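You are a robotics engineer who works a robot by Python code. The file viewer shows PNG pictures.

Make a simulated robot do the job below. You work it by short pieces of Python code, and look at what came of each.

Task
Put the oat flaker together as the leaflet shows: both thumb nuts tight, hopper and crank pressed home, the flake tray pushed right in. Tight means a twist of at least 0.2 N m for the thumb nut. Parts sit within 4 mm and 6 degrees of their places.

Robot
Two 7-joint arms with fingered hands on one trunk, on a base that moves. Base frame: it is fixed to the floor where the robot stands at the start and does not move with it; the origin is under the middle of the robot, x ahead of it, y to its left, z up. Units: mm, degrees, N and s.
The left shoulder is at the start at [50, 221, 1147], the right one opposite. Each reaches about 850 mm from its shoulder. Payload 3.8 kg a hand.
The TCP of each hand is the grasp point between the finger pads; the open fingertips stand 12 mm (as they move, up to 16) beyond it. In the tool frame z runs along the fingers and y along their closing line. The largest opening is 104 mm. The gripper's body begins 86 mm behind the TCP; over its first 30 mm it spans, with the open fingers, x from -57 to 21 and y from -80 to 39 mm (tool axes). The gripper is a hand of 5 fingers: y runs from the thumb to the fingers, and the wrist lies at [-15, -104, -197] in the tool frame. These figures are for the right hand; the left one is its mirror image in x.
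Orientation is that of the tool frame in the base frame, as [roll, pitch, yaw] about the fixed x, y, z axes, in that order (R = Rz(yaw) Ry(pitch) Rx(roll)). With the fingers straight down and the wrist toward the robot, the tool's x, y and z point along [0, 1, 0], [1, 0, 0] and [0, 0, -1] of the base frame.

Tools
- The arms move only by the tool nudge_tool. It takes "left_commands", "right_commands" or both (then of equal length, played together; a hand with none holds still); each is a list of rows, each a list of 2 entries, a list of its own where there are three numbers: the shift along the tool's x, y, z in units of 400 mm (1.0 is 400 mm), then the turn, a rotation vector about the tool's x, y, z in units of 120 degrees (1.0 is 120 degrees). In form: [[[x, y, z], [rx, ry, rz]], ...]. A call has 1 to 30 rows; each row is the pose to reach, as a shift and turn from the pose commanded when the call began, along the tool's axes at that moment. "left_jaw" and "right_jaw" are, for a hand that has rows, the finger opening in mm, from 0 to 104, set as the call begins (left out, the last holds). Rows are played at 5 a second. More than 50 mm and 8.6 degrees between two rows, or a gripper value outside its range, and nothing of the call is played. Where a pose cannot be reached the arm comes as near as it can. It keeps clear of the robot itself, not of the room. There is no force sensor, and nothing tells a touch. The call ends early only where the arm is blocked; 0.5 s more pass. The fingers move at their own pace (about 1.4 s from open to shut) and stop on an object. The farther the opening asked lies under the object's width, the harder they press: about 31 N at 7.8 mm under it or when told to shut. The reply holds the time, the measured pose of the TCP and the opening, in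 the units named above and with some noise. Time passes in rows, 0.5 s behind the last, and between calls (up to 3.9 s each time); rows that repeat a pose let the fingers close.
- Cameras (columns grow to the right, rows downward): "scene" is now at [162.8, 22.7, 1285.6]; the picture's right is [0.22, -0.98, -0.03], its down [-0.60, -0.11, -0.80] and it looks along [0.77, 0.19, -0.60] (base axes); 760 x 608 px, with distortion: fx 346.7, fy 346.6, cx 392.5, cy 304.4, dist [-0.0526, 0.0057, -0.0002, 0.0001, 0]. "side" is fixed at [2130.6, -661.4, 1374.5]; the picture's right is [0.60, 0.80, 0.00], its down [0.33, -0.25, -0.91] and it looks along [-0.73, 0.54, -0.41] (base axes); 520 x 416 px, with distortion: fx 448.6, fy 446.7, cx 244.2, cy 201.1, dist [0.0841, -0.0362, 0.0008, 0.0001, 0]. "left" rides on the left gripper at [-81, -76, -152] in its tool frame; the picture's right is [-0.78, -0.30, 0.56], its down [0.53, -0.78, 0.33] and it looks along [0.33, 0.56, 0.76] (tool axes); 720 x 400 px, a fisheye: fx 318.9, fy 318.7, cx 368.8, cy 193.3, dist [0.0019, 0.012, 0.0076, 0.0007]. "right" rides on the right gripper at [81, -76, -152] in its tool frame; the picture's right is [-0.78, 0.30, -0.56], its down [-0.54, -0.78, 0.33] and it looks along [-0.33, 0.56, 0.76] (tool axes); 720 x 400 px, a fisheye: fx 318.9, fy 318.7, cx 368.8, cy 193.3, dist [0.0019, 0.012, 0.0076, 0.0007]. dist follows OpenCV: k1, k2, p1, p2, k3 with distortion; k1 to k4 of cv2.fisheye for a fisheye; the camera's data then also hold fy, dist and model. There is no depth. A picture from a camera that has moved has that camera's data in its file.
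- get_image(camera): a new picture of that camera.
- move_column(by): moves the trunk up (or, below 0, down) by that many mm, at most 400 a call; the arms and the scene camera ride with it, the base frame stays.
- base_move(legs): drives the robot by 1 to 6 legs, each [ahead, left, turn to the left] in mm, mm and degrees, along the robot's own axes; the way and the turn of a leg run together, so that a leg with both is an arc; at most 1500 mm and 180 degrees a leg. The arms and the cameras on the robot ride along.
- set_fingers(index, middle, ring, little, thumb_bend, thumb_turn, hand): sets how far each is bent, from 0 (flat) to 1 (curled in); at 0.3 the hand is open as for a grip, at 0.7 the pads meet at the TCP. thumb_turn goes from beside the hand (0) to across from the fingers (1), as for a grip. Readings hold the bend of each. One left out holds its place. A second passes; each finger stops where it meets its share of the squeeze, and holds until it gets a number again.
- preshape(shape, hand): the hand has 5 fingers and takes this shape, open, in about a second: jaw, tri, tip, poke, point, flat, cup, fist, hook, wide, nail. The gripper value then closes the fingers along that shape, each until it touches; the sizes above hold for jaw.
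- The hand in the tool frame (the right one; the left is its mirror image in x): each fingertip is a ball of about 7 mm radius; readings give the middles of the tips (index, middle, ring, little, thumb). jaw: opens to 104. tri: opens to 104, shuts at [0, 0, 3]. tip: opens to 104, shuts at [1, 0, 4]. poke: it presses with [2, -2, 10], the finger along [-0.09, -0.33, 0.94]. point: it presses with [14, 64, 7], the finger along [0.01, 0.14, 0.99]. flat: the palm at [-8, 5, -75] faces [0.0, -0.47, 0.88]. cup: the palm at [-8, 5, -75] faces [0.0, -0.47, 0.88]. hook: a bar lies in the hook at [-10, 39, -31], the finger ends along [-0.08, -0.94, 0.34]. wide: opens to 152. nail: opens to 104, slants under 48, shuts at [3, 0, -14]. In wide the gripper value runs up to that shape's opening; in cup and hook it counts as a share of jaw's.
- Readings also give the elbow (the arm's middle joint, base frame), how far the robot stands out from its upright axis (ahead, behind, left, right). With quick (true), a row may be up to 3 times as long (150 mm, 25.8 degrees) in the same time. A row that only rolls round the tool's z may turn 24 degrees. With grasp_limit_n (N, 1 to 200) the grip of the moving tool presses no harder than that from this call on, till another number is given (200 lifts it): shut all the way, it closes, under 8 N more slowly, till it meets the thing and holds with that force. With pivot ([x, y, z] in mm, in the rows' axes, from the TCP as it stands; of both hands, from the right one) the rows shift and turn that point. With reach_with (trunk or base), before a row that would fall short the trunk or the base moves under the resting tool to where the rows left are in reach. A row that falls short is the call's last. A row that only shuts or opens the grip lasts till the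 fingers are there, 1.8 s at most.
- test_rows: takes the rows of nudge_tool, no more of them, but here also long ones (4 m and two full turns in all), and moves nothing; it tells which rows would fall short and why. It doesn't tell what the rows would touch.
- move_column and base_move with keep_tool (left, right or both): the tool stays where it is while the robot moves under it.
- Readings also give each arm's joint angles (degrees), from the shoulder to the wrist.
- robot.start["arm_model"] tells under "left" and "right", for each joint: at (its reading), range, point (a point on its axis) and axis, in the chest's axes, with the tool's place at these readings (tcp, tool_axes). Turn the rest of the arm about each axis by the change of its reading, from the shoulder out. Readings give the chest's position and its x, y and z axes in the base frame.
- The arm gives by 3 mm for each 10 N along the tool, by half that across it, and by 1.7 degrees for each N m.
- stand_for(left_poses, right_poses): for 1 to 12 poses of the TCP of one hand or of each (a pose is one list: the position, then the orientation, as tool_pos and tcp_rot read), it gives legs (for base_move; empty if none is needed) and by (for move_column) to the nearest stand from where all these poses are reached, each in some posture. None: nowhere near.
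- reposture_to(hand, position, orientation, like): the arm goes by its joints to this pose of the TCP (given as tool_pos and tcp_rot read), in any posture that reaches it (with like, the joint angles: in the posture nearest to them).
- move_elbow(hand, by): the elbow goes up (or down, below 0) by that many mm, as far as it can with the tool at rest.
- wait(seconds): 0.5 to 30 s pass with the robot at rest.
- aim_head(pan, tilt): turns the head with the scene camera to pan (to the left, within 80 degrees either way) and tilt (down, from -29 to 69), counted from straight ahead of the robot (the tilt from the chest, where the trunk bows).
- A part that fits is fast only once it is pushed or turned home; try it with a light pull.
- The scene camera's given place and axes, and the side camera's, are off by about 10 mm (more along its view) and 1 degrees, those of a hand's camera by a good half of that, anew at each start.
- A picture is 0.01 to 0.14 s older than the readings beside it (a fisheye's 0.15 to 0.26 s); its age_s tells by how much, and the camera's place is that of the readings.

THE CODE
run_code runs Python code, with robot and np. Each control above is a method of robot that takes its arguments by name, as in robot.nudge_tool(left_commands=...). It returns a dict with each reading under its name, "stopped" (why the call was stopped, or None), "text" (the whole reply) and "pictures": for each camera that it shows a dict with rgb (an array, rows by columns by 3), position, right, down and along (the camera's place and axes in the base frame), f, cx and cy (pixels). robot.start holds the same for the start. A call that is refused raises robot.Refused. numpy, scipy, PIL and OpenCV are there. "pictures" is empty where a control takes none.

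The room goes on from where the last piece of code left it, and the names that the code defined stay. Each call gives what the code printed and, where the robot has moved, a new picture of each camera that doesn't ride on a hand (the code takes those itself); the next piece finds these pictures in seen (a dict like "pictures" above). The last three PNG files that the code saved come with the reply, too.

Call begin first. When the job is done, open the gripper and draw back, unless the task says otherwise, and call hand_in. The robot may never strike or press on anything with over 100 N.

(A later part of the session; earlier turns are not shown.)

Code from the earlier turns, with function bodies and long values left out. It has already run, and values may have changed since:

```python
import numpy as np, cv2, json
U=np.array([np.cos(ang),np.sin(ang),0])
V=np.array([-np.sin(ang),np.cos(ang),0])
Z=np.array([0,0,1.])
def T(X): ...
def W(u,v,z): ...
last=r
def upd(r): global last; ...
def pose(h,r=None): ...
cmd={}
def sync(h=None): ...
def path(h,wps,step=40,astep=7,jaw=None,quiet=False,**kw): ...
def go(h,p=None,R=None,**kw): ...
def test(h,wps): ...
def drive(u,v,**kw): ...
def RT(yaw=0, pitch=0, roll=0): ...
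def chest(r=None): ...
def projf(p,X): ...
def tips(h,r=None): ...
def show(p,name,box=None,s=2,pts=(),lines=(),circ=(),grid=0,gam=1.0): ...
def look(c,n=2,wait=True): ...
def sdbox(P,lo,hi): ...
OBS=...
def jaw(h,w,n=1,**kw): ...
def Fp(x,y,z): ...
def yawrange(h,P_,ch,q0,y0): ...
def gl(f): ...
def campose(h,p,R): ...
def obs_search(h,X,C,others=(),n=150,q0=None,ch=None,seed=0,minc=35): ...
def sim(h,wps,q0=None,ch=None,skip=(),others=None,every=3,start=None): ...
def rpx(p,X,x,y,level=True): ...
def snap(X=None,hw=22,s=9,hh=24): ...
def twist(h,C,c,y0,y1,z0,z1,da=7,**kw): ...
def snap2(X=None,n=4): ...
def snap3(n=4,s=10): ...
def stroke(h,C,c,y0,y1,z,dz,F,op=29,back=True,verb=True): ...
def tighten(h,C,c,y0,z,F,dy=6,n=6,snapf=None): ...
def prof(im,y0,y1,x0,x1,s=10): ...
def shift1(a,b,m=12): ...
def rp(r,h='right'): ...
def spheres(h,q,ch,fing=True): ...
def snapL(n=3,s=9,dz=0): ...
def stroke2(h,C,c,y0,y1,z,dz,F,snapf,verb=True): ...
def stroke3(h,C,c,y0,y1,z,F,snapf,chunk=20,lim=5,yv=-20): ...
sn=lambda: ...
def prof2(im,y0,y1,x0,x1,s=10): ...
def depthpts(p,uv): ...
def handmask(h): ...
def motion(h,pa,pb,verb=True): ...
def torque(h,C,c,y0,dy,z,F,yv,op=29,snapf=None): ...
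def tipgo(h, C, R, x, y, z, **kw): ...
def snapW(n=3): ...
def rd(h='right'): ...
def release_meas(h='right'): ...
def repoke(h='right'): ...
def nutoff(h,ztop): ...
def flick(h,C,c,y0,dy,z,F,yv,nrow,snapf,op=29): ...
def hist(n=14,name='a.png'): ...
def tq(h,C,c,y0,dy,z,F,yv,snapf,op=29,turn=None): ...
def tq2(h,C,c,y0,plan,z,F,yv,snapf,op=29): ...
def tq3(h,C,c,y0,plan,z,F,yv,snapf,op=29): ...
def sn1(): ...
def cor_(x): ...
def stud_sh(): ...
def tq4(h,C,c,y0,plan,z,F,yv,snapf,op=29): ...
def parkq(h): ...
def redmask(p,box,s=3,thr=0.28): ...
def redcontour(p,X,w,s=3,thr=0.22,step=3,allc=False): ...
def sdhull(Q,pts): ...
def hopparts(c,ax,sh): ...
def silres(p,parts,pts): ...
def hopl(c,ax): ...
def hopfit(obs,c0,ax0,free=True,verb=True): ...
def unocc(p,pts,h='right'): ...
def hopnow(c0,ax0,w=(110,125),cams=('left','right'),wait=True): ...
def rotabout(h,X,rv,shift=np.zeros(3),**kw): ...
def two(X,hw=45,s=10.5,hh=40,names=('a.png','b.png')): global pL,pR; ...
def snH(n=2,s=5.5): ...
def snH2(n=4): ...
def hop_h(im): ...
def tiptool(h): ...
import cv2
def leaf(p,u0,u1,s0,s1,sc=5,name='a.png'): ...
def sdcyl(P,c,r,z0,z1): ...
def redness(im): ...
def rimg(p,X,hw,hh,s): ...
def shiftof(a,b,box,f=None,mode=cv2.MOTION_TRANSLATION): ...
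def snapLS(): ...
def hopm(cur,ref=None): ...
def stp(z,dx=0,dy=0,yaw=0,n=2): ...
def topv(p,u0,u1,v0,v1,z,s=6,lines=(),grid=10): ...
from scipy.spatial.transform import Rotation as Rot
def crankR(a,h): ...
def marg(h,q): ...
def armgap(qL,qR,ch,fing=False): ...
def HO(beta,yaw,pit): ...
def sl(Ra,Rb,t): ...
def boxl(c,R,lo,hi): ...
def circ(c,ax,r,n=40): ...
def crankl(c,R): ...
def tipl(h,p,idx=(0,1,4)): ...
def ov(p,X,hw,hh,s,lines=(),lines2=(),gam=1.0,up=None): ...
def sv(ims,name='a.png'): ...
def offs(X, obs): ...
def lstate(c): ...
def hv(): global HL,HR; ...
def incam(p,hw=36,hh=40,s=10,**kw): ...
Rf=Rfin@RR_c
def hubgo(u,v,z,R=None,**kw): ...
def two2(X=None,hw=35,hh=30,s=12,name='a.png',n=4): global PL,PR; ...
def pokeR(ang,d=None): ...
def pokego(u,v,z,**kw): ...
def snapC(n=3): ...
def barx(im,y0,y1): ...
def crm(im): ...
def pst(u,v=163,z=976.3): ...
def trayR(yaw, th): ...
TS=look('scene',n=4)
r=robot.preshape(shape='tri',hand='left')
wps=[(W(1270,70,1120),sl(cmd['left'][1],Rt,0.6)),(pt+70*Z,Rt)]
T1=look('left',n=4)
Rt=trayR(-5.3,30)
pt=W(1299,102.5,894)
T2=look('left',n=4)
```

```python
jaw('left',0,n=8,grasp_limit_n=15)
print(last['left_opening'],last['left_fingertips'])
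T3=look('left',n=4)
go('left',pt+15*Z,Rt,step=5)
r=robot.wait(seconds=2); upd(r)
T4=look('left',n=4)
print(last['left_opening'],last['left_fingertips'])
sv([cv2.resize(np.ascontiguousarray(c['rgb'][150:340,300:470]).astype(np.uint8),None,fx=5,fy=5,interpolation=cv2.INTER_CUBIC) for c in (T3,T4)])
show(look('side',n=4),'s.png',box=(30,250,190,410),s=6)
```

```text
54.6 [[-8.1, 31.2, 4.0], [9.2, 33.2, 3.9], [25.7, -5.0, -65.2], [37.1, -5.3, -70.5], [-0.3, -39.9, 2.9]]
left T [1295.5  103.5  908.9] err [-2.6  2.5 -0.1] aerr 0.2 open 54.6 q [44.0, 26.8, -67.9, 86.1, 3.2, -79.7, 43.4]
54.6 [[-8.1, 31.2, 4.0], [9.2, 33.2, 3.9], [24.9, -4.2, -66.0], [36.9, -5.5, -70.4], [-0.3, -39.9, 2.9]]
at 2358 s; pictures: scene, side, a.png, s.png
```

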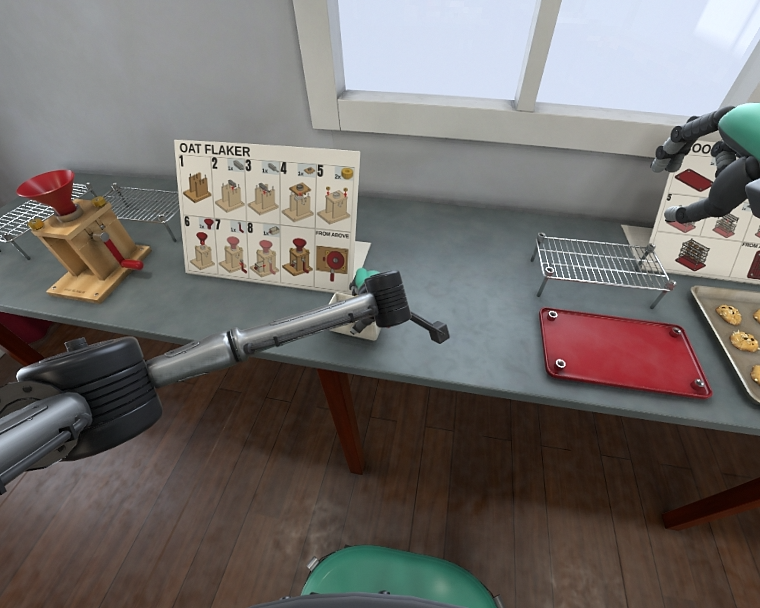

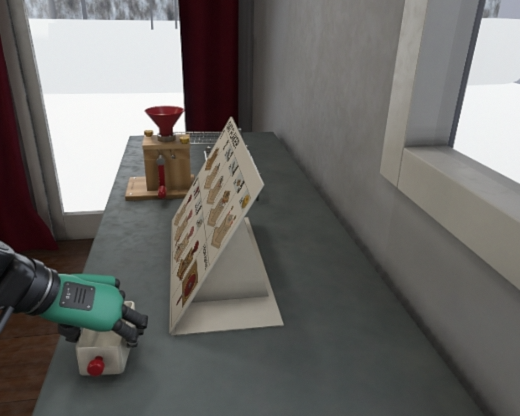

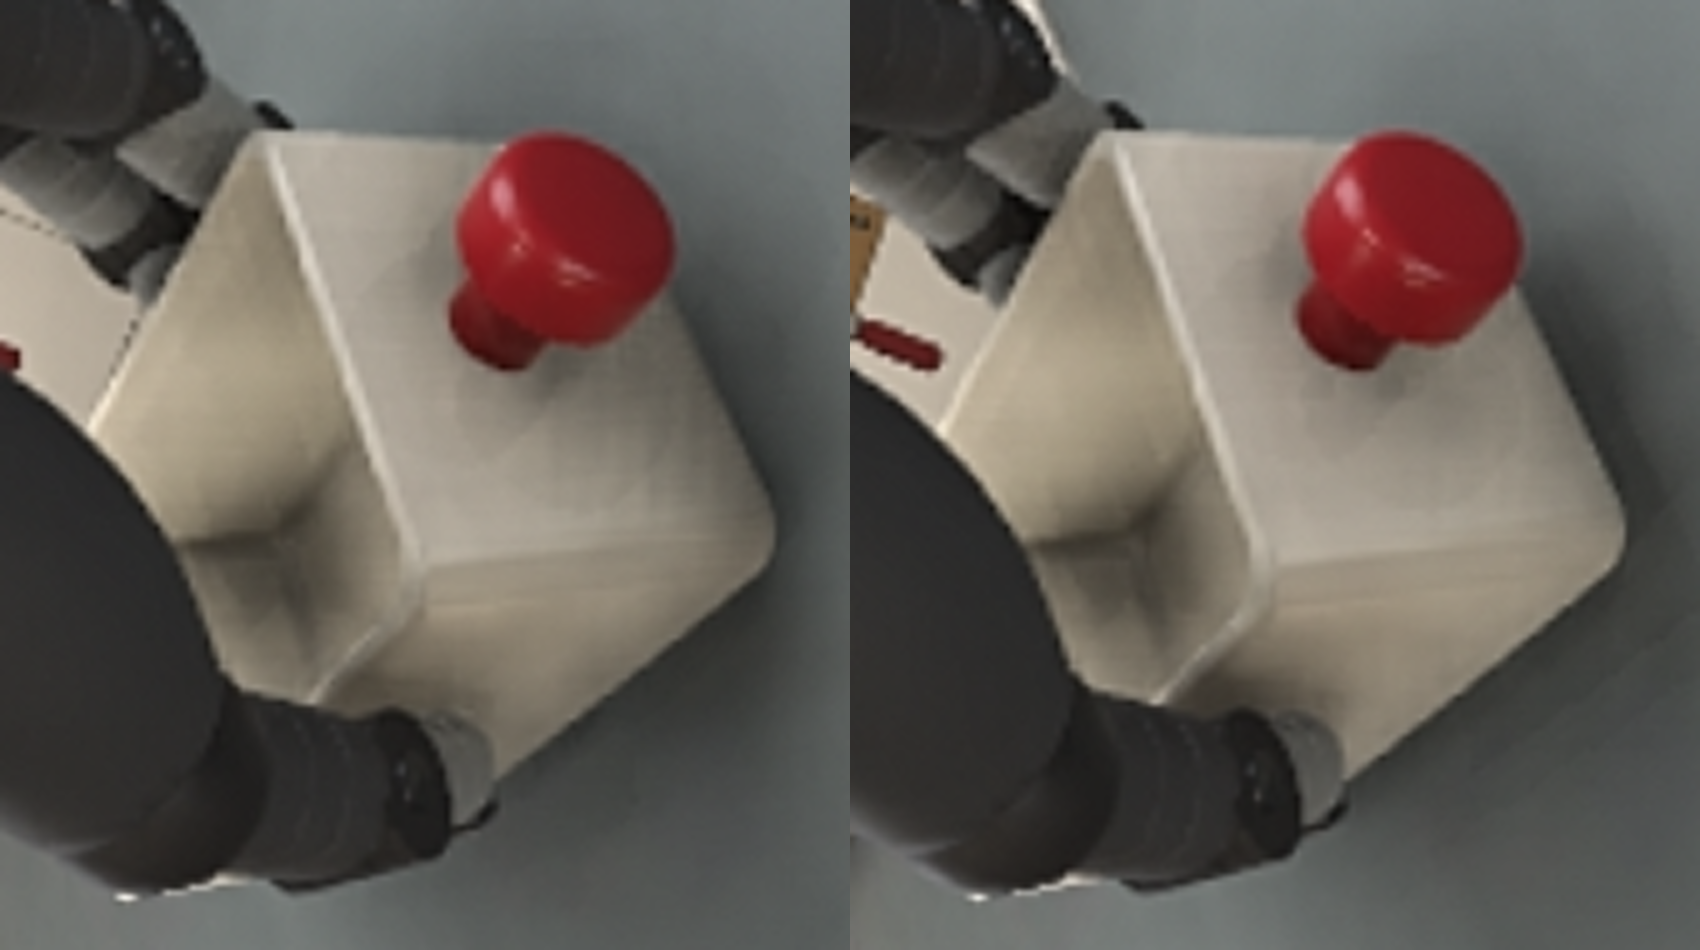

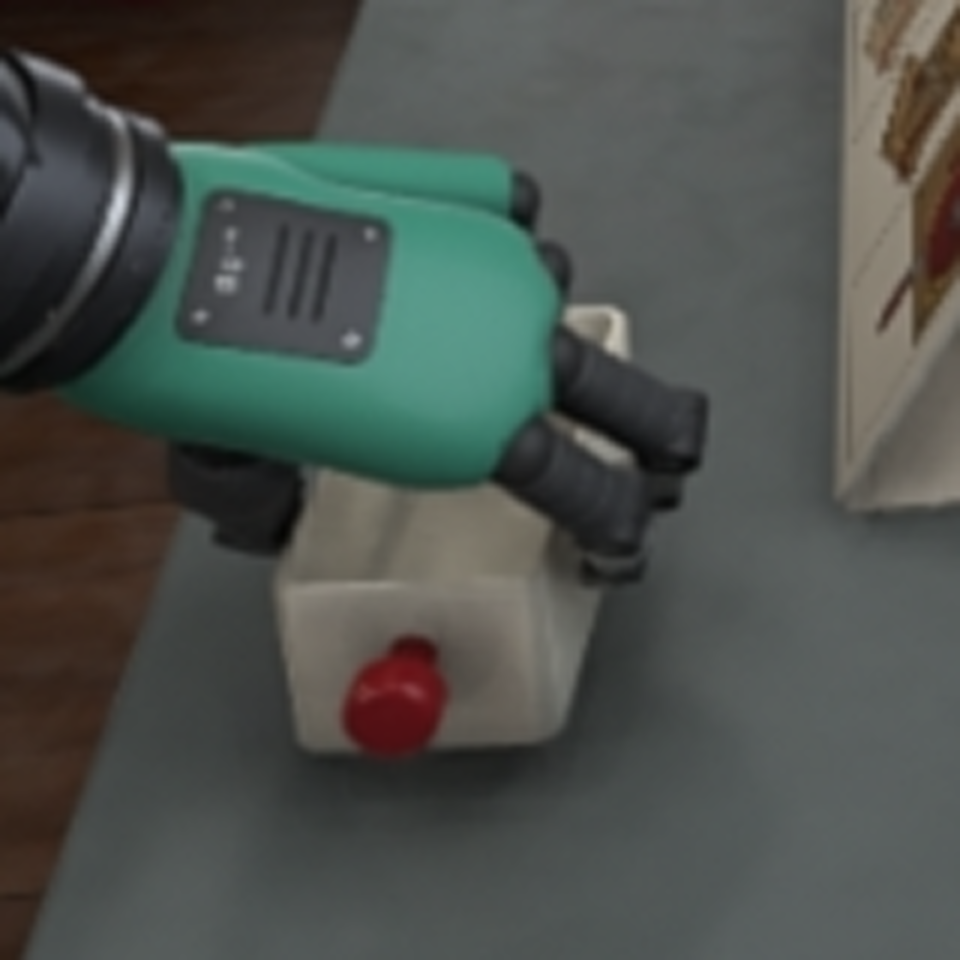

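```python
TD=dict(L=105.,Wd=61.5,H=47.,r=5.,kz=30.)
def rrect(L,Wd,r,z,n=6):
    P=[]
    for cx,cy,a0_ in ((L/2-r,Wd/2-r,0),(-L/2+r,Wd/2-r,90),(-L/2+r,-Wd/2+r,180),(L/2-r,-Wd/2+r,270)):
        for t in np.radians(np.linspace(a0_,a0_+90,n)): P.append((cx+r*np.cos(t),cy+r*np.sin(t),z))
    P.append(P[0]); return np.array(P)
def trayl(c,R):  # c: bottom centre; R columns: to knob, left of that, up
    L=[c+rrect(TD['L'],TD['Wd'],TD['r'],z)@R.T for z in (0,TD['H'])]
    L+=[circ(c+R@np.array([TD['L']/2+x,0,TD['kz']]),R[:,0],r) for x,r in ((0,5),(10,10),(20,10))]
    return L
def yawR(deg): return Rot.from_rotvec(Z*np.radians(deg)).as_matrix()@np.column_stack([U,V,Z])
c0=W(1281.5,106.3,860); R0t=yawR(-5.3)
sv([ov(p,c0+25*Z+(dz*Z),70,55,7.5,trayl(c0+dz*Z,R0t),gam=0.9) for p,dz in ((T2,0),(T4,15))])
sv([ov(p,c0+25*Z,80,55,7.5,trayl(c0,R0t),gam=0.9) for p in (T1,)],'b.png')
```

```text
at 2358 s; pictures: b.png
```

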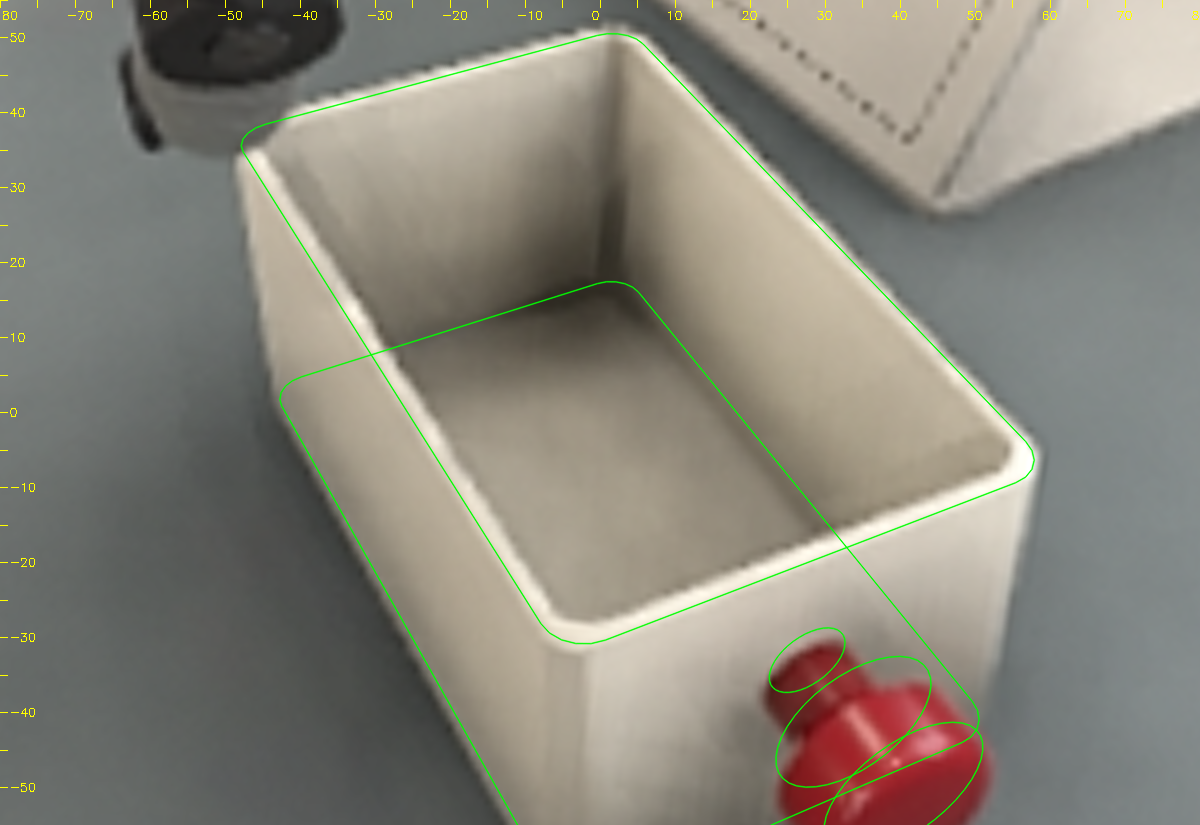

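```python
from scipy.optimize import least_squares
from scipy.ndimage import map_coordinates, gaussian_filter
def tray_edges():
    L,Wd,H=TD['L'],TD['Wd'],TD['H']; E={}
    def seg(a,b,n=10): a,b=np.array(a,float),np.array(b,float); return a+(b-a)*np.linspace(0,1,n)[:,None],(b-a)/np.linalg.norm(b-a)
    t=1.1
    E['rim_knob']=seg((L/2-t,-Wd/2+8,H),(L/2-t,Wd/2-8,H))+('ridge',)
    E['rim_far']=seg((-20,Wd/2-t,H),(L/2-8,Wd/2-t,H))+('ridge',)
    E['rim_near']=seg((28,-Wd/2+t,H),(L/2-8,-Wd/2+t,H),5)+('ridge',)
    E['bot_near']=seg((0,-Wd/2,0),(L/2-8,-Wd/2,0))+('edge',)
    E['bot_knob']=seg((L/2,-Wd/2+8,0),(L/2,10,0))+('edge',)
    E['vert_far']=seg((L/2-2.3,Wd/2-0.6,H-4),(L/2-2.3,Wd/2-0.6,12),6)+('edge',)
    return E
def trayfit(p,c,R,it=5,rngs=(7,4,2.5,2,2)):
    g=gaussian_filter(p['rgb'].astype(float).mean(2),0.6); E=tray_edges()
    for k in range(it):
        M=[]
        for nm,(P,d,kind) in E.items():
            Pw=c+P@R.T; a=projf(p,Pw); b=projf(p,Pw+R@d); tg=(b-a)/np.linalg.norm(b-a,axis=1)[:,None]; nn=np.column_stack([-tg[:,1],tg[:,0]])
            ss=np.arange(-rngs[k],rngs[k]+.01,0.1)
            for i in range(len(P)):
                f_=lambda o: map_coordinates(g,[(a[i,1]+(ss+o)*nn[i,1]),(a[i,0]+(ss+o)*nn[i,0])],order=1)
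                sc=np.abs(f_(0.8)-f_(-0.8)) if kind=='edge' else f_(0)-np.maximum(f_(2.2),f_(-2.2))
                j=sc.argmax(); M.append((P[i],a[i]+ss[j]*nn[i],nn[i],nm))
        PP=np.array([m[0] for m in M]); AA=np.array([m[1] for m in M]); NN=np.array([m[2] for m in M])
        def res(x):
            R2=Rot.from_rotvec(x[3:]/60).as_matrix()@R
            return np.concatenate([((projf(p,c+x[:3]+PP@R2.T)-AA)*NN).sum(1),0.02*x])
        s=least_squares(res,np.zeros(6),loss='soft_l1',f_scale=0.4)
        c=c+s.x[:3]; R=Rot.from_rotvec(s.x[3:]/60).as_matrix()@R
    rr=res(s.x*0+s.x)[:-6]
    return c,R,np.median(np.abs(s.fun[:-6]))
UVZ=np.column_stack([U,V,Z])
def trep(c,R): 
    return np.round(T(c),1),'yaw,pitch,roll',np.round(Rot.from_matrix(UVZ.T@R).as_euler('ZYX',degrees=True),1)
c2,R2t,e=trayfit(T2,c0,R0t); print(trep(c2,R2t),e)
c4,R4t,e=trayfit(T4,c0+15*Z-3*V,R0t); print(trep(c4,R4t),e)
sv([ov(p,c+25*Z+15*U,70,65,6,trayl(c,R),gam=0.9) for p,c,R in ((T2,c2,R2t),(T4,c4,R4t))],'c.png')
```

```text
(array([1282.9,  104.3,  860.1]), 'yaw,pitch,roll', array([-5.4,  0. , -0.6])) 0.29474272305260274
(array([1281.6,  101.1,  875.7]), 'yaw,pitch,roll', array([-5.3, -0.1, -1.2])) 0.5045504377012543
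at 2358 s; pictures: c.png
```

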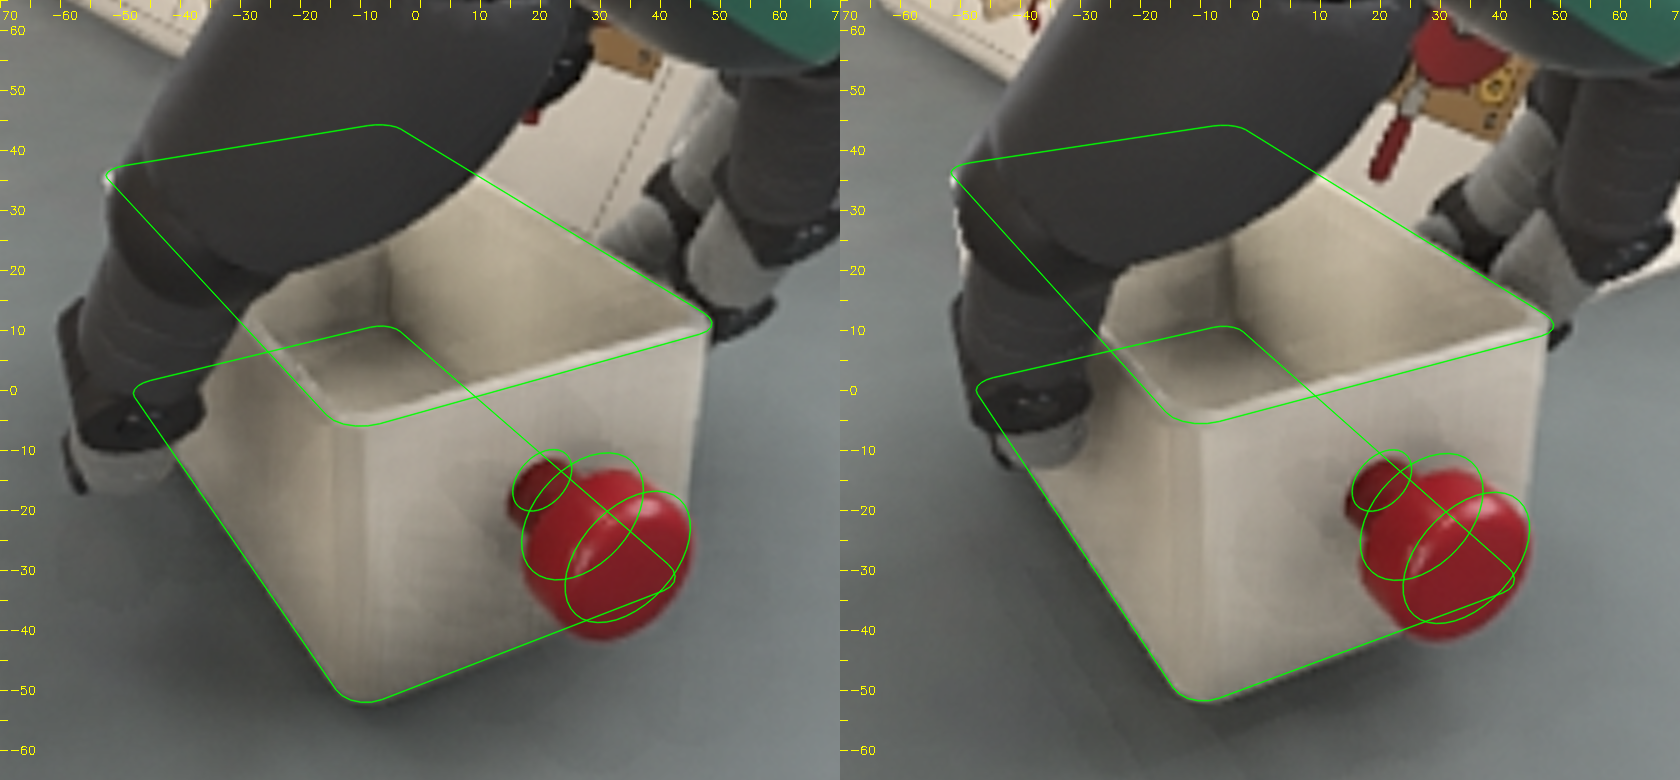

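```python
OBS.pop('tray',None)
pl,Rl=pose('left'); trc=(c4-pl)@Rl; trR=Rl.T@R4t; print(trc)
def traytcp(u,v,z,yaw=-90):
    R=yawR(yaw)@trR.T; return W(u,v,z)-R@trc,R
wps=[traytcp(1281,98,905,-5.3),traytcp(1281,75,915,-45),traytcp(1281,55,915,-90)]
sim('left',wps,skip=('table',)); print(test('left',wps))
path('left',wps,step=15)
def trnow(guess=None):
    global TP
    TP=look('left',n=4); pl,Rl=pose('left')
    c,R,e=trayfit(TP,pl+Rl@trc,Rl@trR,rngs=(4,3,2,2,2)); print(trep(c,R),round(e,2),'in hand',np.round((c-pl)@Rl-trc,1),last['left_opening']); return c,R
trnow();
```

```text
[-5.  -3.8 35.7]
0 [1295.  100.  938.] [ 45.  29. -67.  92.   4. -83.  43.] 0.0 (85, 'leaf', 'finger')  elb [1119. -225. 1142.]
3 [1294.   84.  943.] [ 44.  41. -69. 103.   9. -69.  32.] 0.0 (107, 'leaf', 'finger')  elb [1068. -250. 1159.]
6 [1293.   68.  948.] [ 45.  51. -71. 110.  17. -52.  18.] 0.0 (130, 'leaf', 'finger')  elb [1027. -273. 1186.]
9 [1289.   56.  948.] [ 50.  59. -78. 110.  35. -33.  -5.] 0.0 (147, 'leaf', 'finger')  elb [1001. -285. 1219.]
12 [1285.   45.  948.] [ 59.  63. -87. 106.  78. -23. -55.] 0.0 (163, 'leaf', 'finger')  elb [ 990. -287. 1245.]
13 [1284.   41.  948.] [ 57.  63. -83. 104.  93. -26. -74.] 0.0 (163, 'leaf', 'finger')  elb [ 990. -290. 1242.]
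every row is in reach
left fingertips at the last pose, as now bent (base frame): [[1570.0, -575.0, 941.0], [1578.0, -561.0, 950.0], [1534.0, -562.0, 1018.0], [1536.0, -553.0, 1027.0], [1511.0, -534.0, 945.0]]
left T [1282.7   42.5  948.4] err [-0.8  1.7 -0.1] aerr 0.2 open 54.5 q [63.1, 63.7, -90.7, 103.7, 95.9, -24.1, -75.3]
(array([1277.9,   56. ,  915.1]), 'yaw,pitch,roll', array([-90.4,  -0.6,   0. ])) 0.22 in hand [ 0.2 -1.6 -0.3] 54.5
at 2362 s; pictures: scene, side
```

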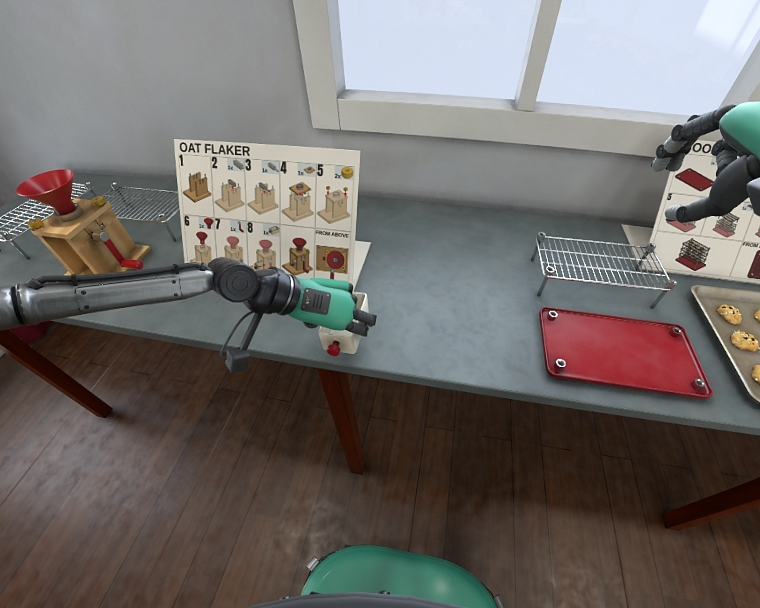

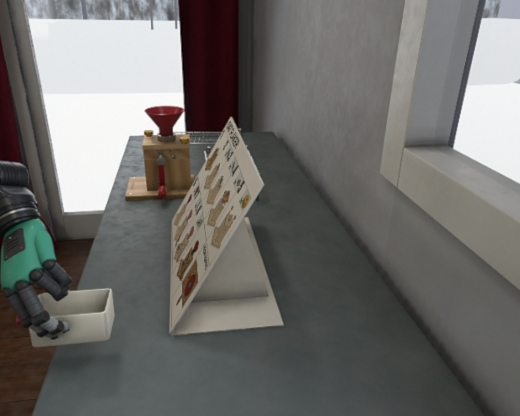

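```python
drive(965,-432)
sync()
r=robot.aim_head(pan=25,tilt=45); upd(r)
c,R=trnow(); show(TP,'l.png')
pl,Rl=pose('left'); trc=(c-pl)@Rl; trR=Rl.T@R
```

```text
robot [ 964.6 -432.8] 62.6
(array([774.7,  48.8, 914.7]), 'yaw,pitch,roll', array([-89.3,  -1.2,  -0.3])) 0.39 in hand [-2.  -0.2  0.2] 56.1
at 2367 s; pictures: scene, side, l.png
```

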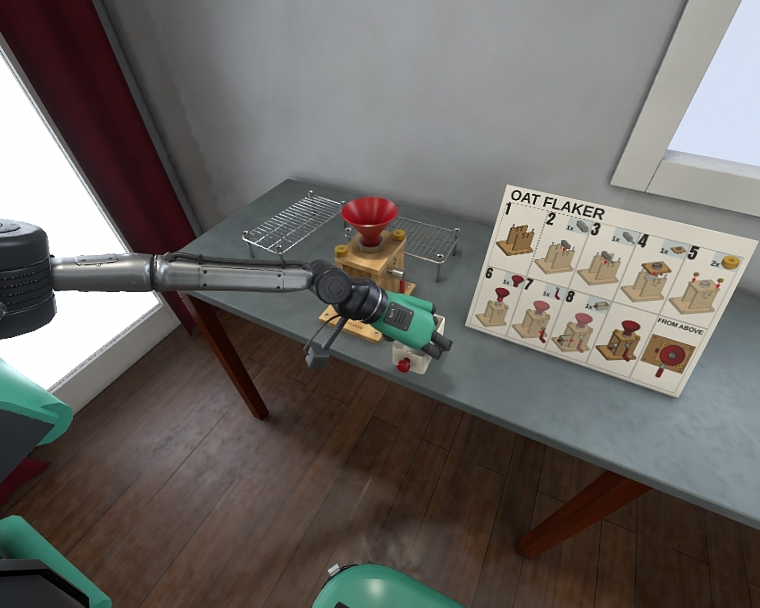

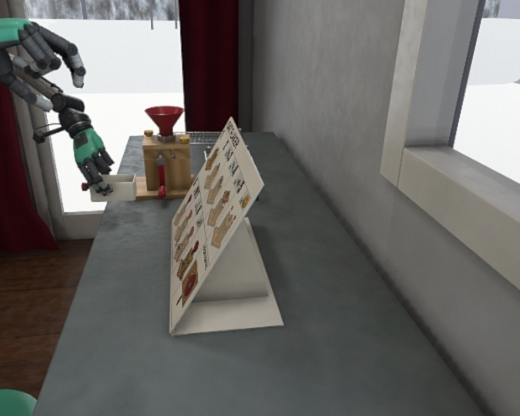

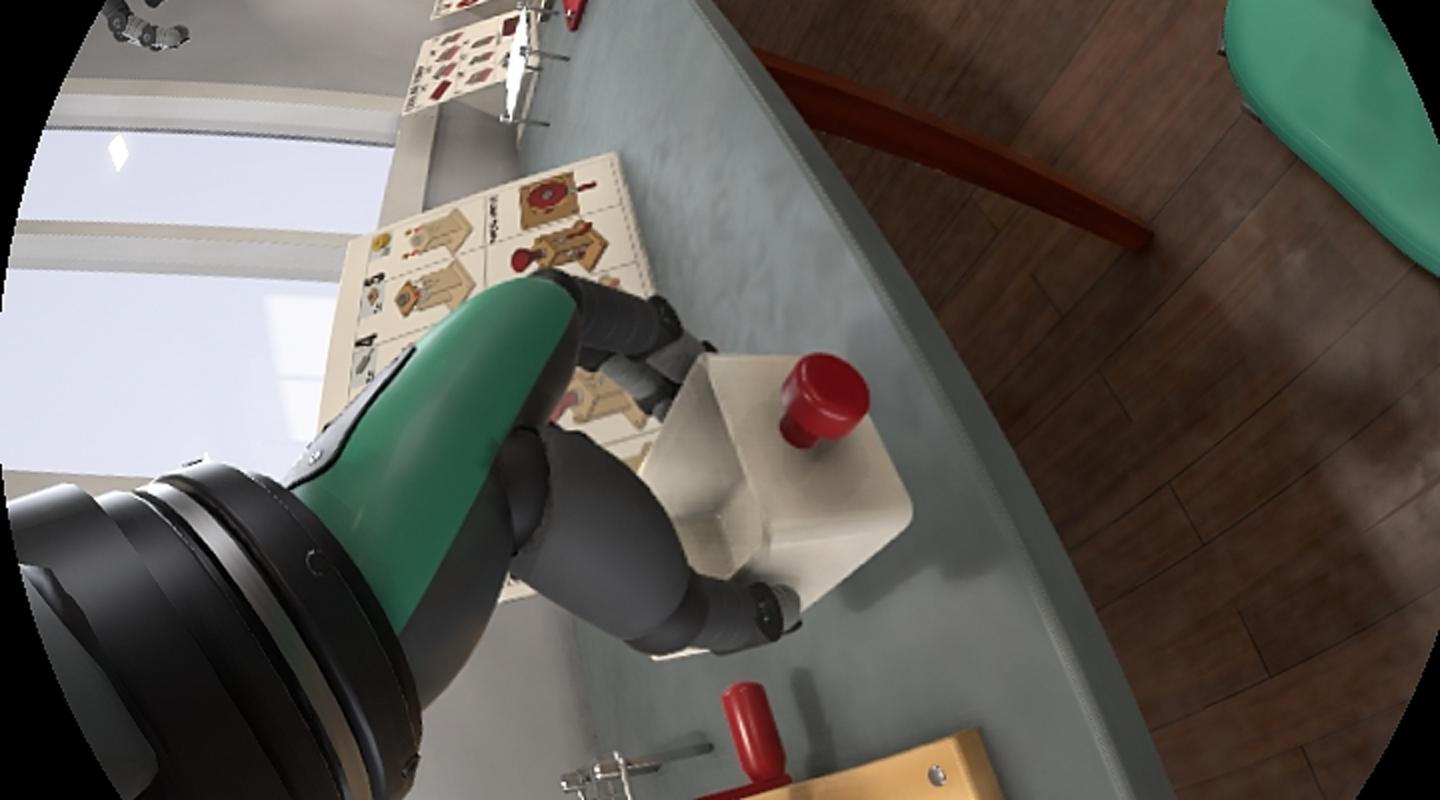

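```python
wps=[traytcp(760,48,915)]
path('left',wps)
drive(790,-440,keep_tool='left'); sync()
r=robot.aim_head(pan=15,tilt=45); upd(r)
print(last['left_joint angles'])
wps=[traytcp(700,48,905),traytcp(609,48,895),traytcp(609,54,886)]
sim('left',wps+[traytcp(609,95,878)],skip=('table',)); print(test('left',wps+[traytcp(609,95,878)]))
```

```text
left T [761.7  33.6 949.1] err [-2.2 -0.6 -0.3] aerr 0.2 open 55.9 q [60.9, 66.0, -88.7, 103.7, 101.5, -24.0, -83.4]
robot [ 783.6 -441.7] 62.7
[61.1, 41.9, -88.6, 102.1, 55.6, -29.4, -33.2]
0 [732.  34. 943.] [ 62.  46. -90. 103.  61. -27. -39.] 0.0 (79, 'flaker', 'finger')  elb [ 372. -244. 1216.]
3 [658.  35. 934.] [ 62.  56. -92. 102.  81. -22. -61.] 0.0 (56, 'flaker', 'finger')  elb [ 338. -274. 1234.]
6 [612.  41. 920.] [ 58.  59. -88.  98.  98. -23. -81.] 0.0 (50, 'flaker', 'finger')  elb [ 328. -292. 1231.]
8 [612.  82. 912.] [ 57.  52. -84.  87. 105. -26. -90.] 0.0 (9, 'flaker', 'finger')  elb [ 350. -269. 1216.]
every row is in reach
left fingertips at the last pose, as now bent (base frame): [[1003.0, -213.0, 906.0], [1009.0, -201.0, 915.0], [966.0, -202.0, 983.0], [968.0, -194.0, 992.0], [944.0, -173.0, 910.0]]
at 2373 s; pictures: scene, side
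```

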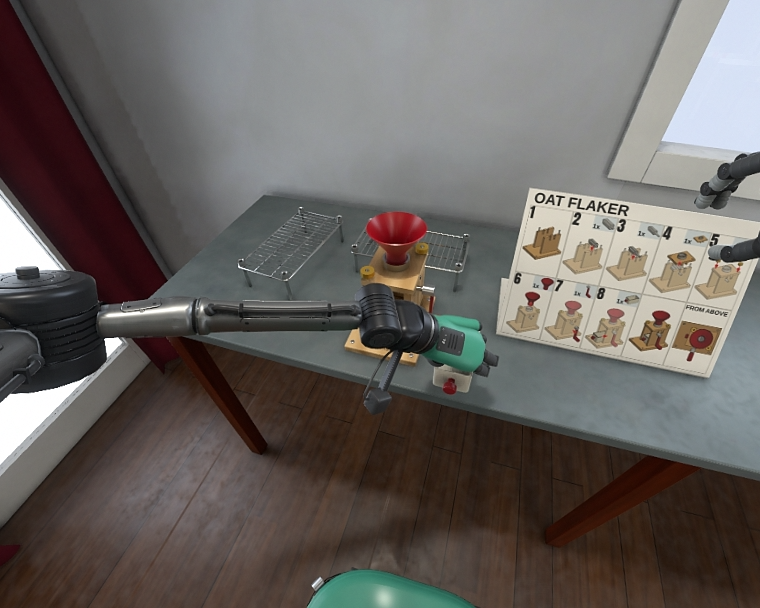

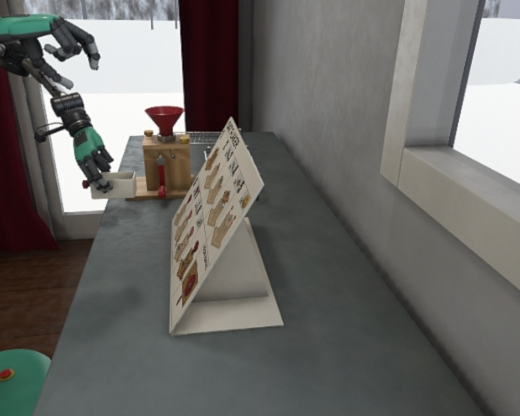

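```python
path('left',wps,step=15)
c,R=trnow(); show(TP,'l.png')
ch=chest(); oth=spheres('left',np.array(last['left_joint angles']),ch)
OBS['tray']=lambda P: sdbox(P,(575,-25,860),(643,150,935))
X=W(620,112,915); allr=[]
for C in (W(760,70,1060),W(790,40,1010),W(730,90,1100)):
    res=obs_search('right',X,C,others=oth,n=120,minc=35,q0=np.array([30,40,-30,100,35,-60,45.]))
    for r_ in res[:2]: print(len(allr),T(C),np.round(r_[0],1),np.round(r_[1]),r_[2],r_[3],np.round(T(r_[4])),np.round(r_[6]),np.round(r_[7])); allr.append(r_)
```

```text
left T [611.7  43.7 922.2] err [0.6 2.4 1.8] aerr 0.1 open 54.5 q [59.3, 58.8, -88.9, 97.8, 97.8, -22.4, -80.6]
(array([607.8,  56.8, 888.8]), 'yaw,pitch,roll', array([-89.4,  -0.6,  -1.2])) 0.49 in hand [ 0.9 -0.2 -0.2] 54.5
0 [ 760.   70. 1060.] 24 73.0 (24, 'tray', 'finger') 33 [666. -51. 928.] [ 29.   8. -44.  82.  55. -85. 118.] [-43. -17.]
1 [ 760.   70. 1060.] 19 61.0 (19, 'crank', 'finger') 87 [751. 213. 918.] [ 52.   3. -50.  41.  52. -33. -16.] [-43. -15.]
2 [ 790.   40. 1010.] 20 65.0 (20, 'crank', 'finger') 89 [748. 218. 924.] [ 56.  14. -81.  47.  19.   5.  43.] [-43. -15.]
3 [ 790.   40. 1010.] 10 69.0 (10, 'crank', 'finger') 90 [743. 214. 919.] [ 53.  12. -76.  43.  18.   9.  49.] [-44.  -8.]
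4 [ 730.   90. 1100.] 31 50.0 (31, 'table', 'finger') 47 [727. -22. 932.] [ 43.  11. -53.  75.  55. -94.  95.] [-40. -21.]
5 [ 730.   90. 1100.] 29 50.0 (29, 'table', 'finger') 48 [735. -18. 930.] [ 42.   9. -50.  75.  49. -97.  95.] [-43. -18.]
at 2376 s; pictures: scene, side, l.png
```

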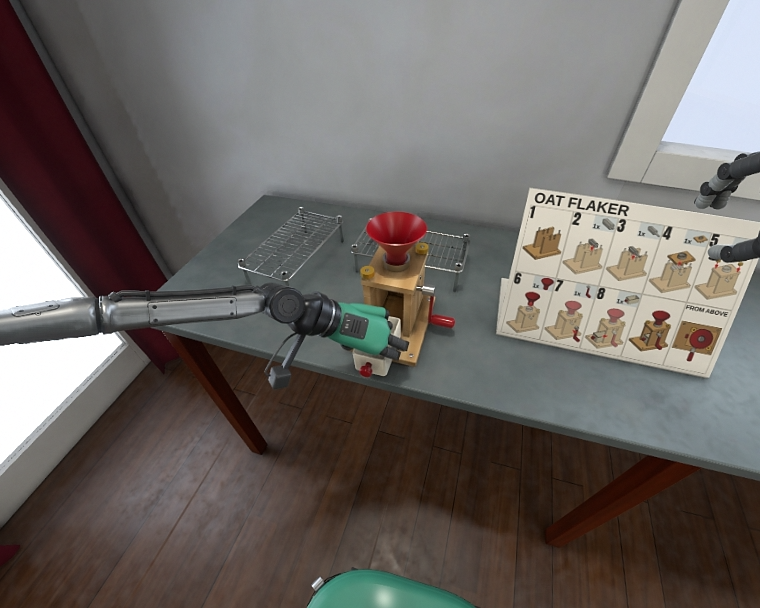

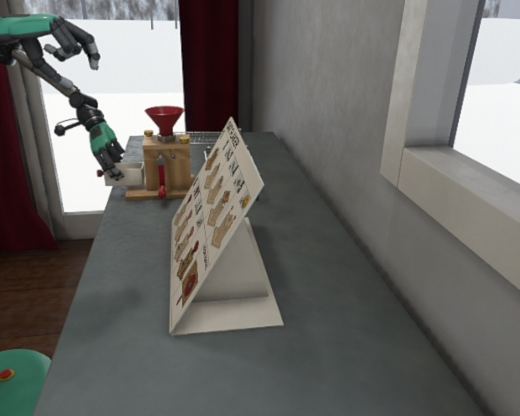

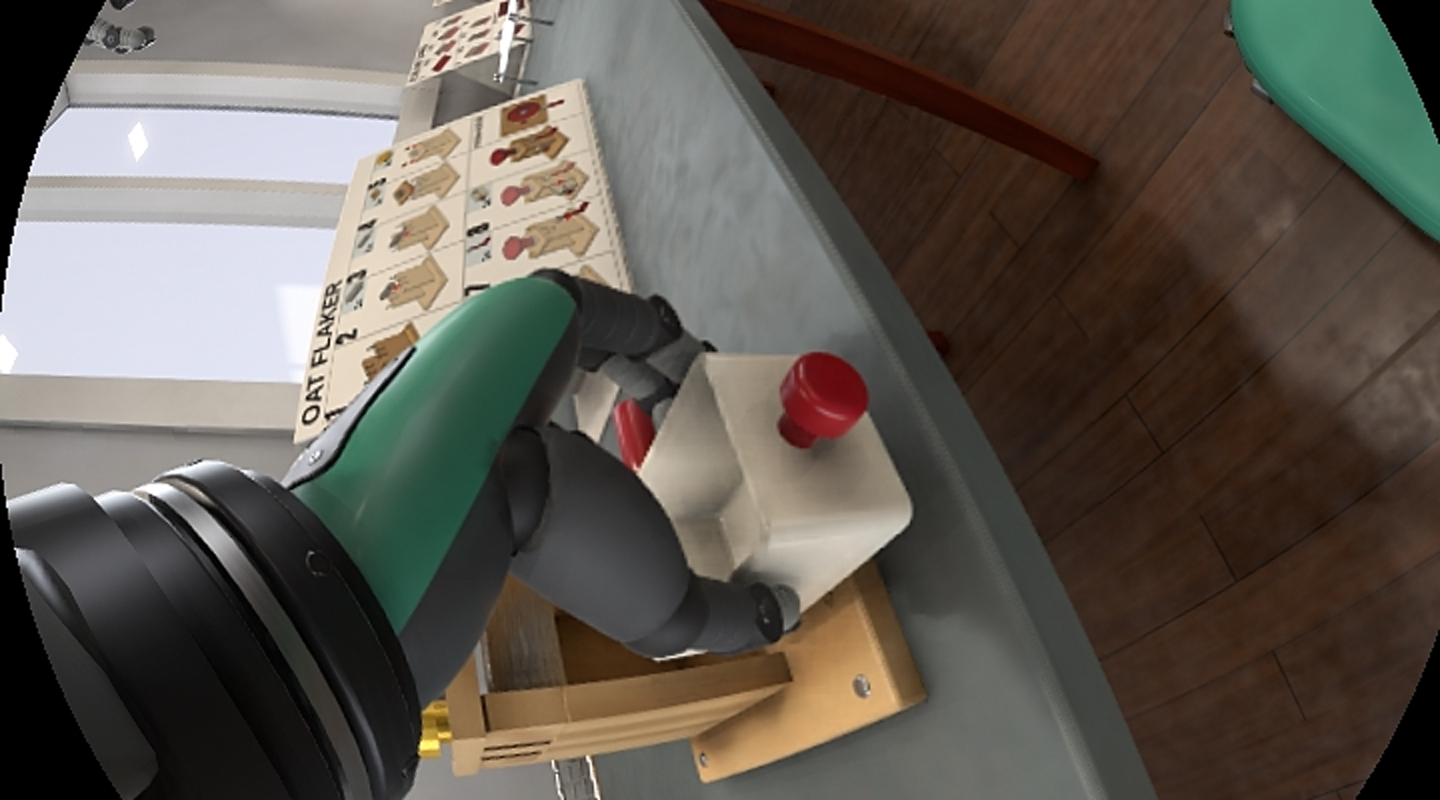

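```python
wps=[(W(900,70,1120),sl(cmd['right'][1],Rf,0.7)),(W(785,90,975),Rf)]
sim('right',wps,others=oth); tt=test('right',wps); print(tt)
path('right',wps,step=30)
def wallsl(dc=np.zeros(3)):
    c=Fp(0,0,0)+dc
    return boxl(c,UVZ,(-46.5,-61.5,876.5),(-32.5,61.5,998))+boxl(c,UVZ,(32.5,-61.5,876.5),(46.5,61.5,998))
TR=look('right',n=5); show(TR,'r.png')
sv(ov(TR,W(612,110,905),70,60,9,trayl(c,R),wallsl(),gam=0.8),'c.png')
```

```text
0 [ 975.   57. 1225.] [ 33.  69. -26. 134.  35. -58.  53.] 0.0 (262, 'leaf', 'finger') 332 elb [1273. -329. 1240.]
3 [ 930.   65. 1162.] [ 36.  56. -33. 127.  37. -64.  55.] 0.0 (219, 'leaf', 'finger') 298 elb [1238. -294. 1196.]
6 [ 884.   73. 1099.] [ 36.  46. -39. 118.  36. -65.  57.] 0.0 (178, 'leaf', 'finger') 231 elb [1201. -273. 1162.]
9 [ 834.   81. 1037.] [ 35.  36. -44. 108.  31. -62.  59.] 0.0 (138, 'crank', 'finger') 164 elb [1161. -261. 1134.]
12 [785.  90. 975.] [ 35.  27. -49.  95.  29. -57.  60.] 0.0 (68, 'crank', 'finger') 101 elb [1115. -251. 1113.]
every row is in reach
right fingertips at the last pose, as now bent (base frame): [[1137.0, -244.0, 976.0], [1150.0, -251.0, 969.0], [1171.0, -302.0, 1015.0], [1182.0, -309.0, 1014.0], [1118.0, -296.0, 973.0]]
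right T [786.2  87.9 974.7] err [ 0.1 -2.4 -0.3] aerr 0.1 open 41.0 q [34.1, 27.2, -47.9, 96.3, 29.1, -56.9, 59.2]
at 2380 s; pictures: scene, side, r.png, c.png
```

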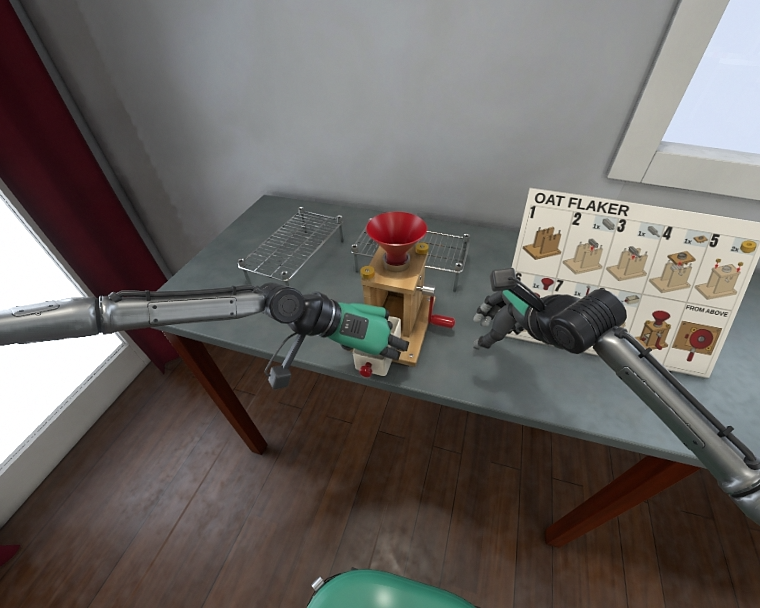

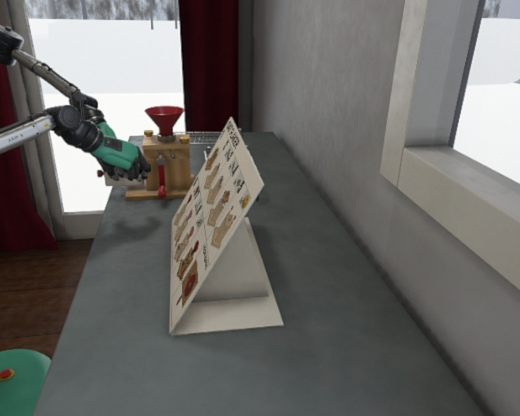

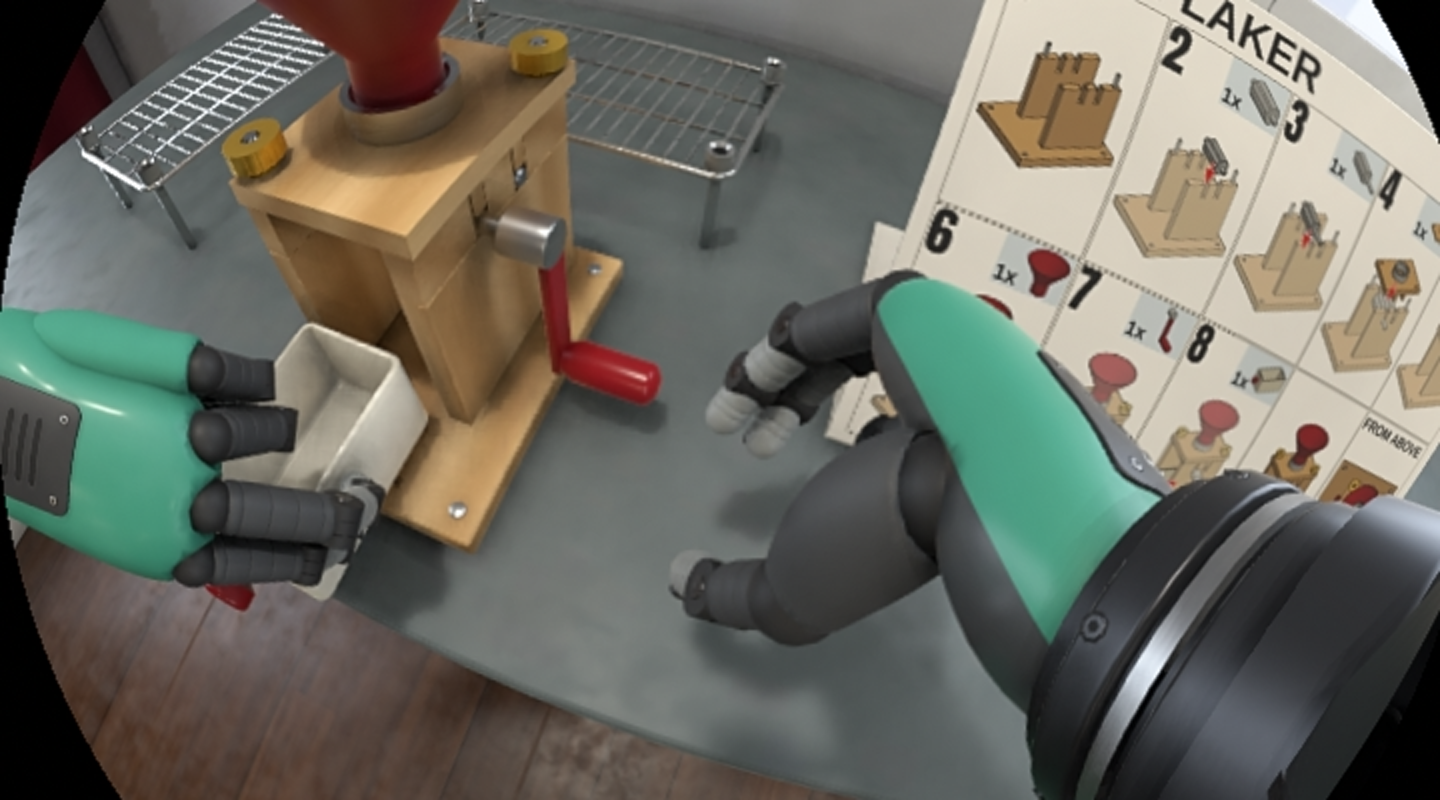

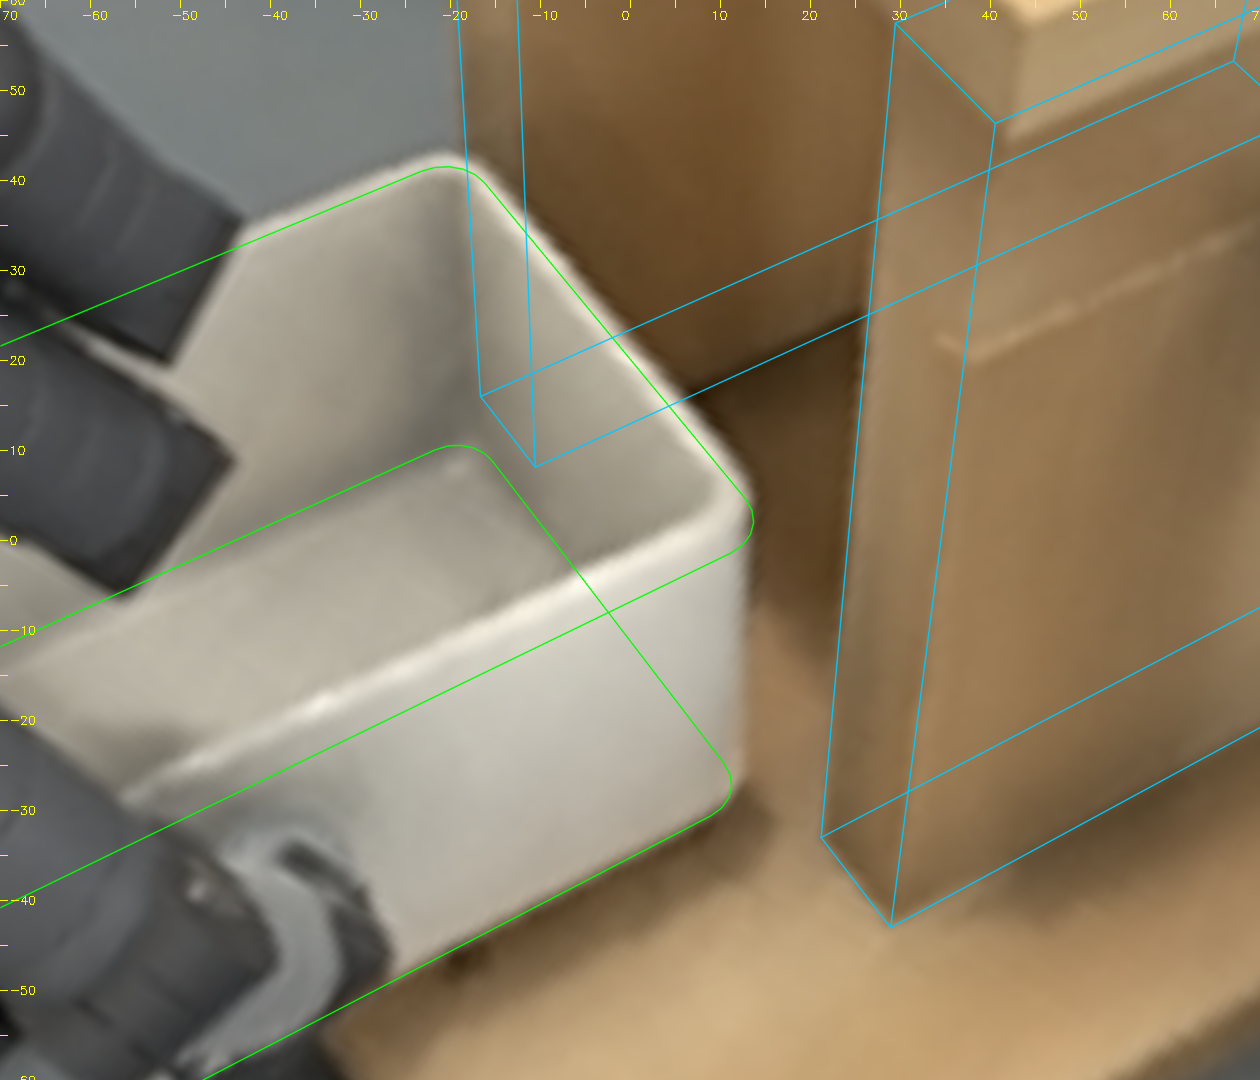

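```python
def traygo(u,v,z,yaw=-90,**kw):
    p,R=traytcp(u,v,z,yaw); return go('left',p,R,**kw)
traygo(610,60,876,yaw=-90.5,step=4)
c,R=trnow()
TR=look('right',n=5); TSs=look('scene',n=5,wait=False)
sv([ov(TR,W(615,115,900),55,55,8,trayl(c,R),wallsl(),gam=0.8),ov(TSs,W(615,115,900),55,55,8,trayl(c,R),wallsl(),gam=0.8)],'c.png')
sv(ov(TP,W(580,100,900),50,55,9,trayl(c,R),wallsl(),gam=0.8),'b.png')
```

```text
left T [613.   49.3 910. ] err [ 0.9  1.9 -0.4] aerr 0.1 open 55.3 q [57.6, 56.8, -87.8, 94.7, 100.5, -22.7, -84.8]
(array([607.1,  61.6, 877. ]), 'yaw,pitch,roll', array([-90.5,   0. ,  -1.5])) 0.5 in hand [ 0.2 -2.5 -1.4] 55.3
at 2382 s; pictures: scene, side, c.png, b.png
```

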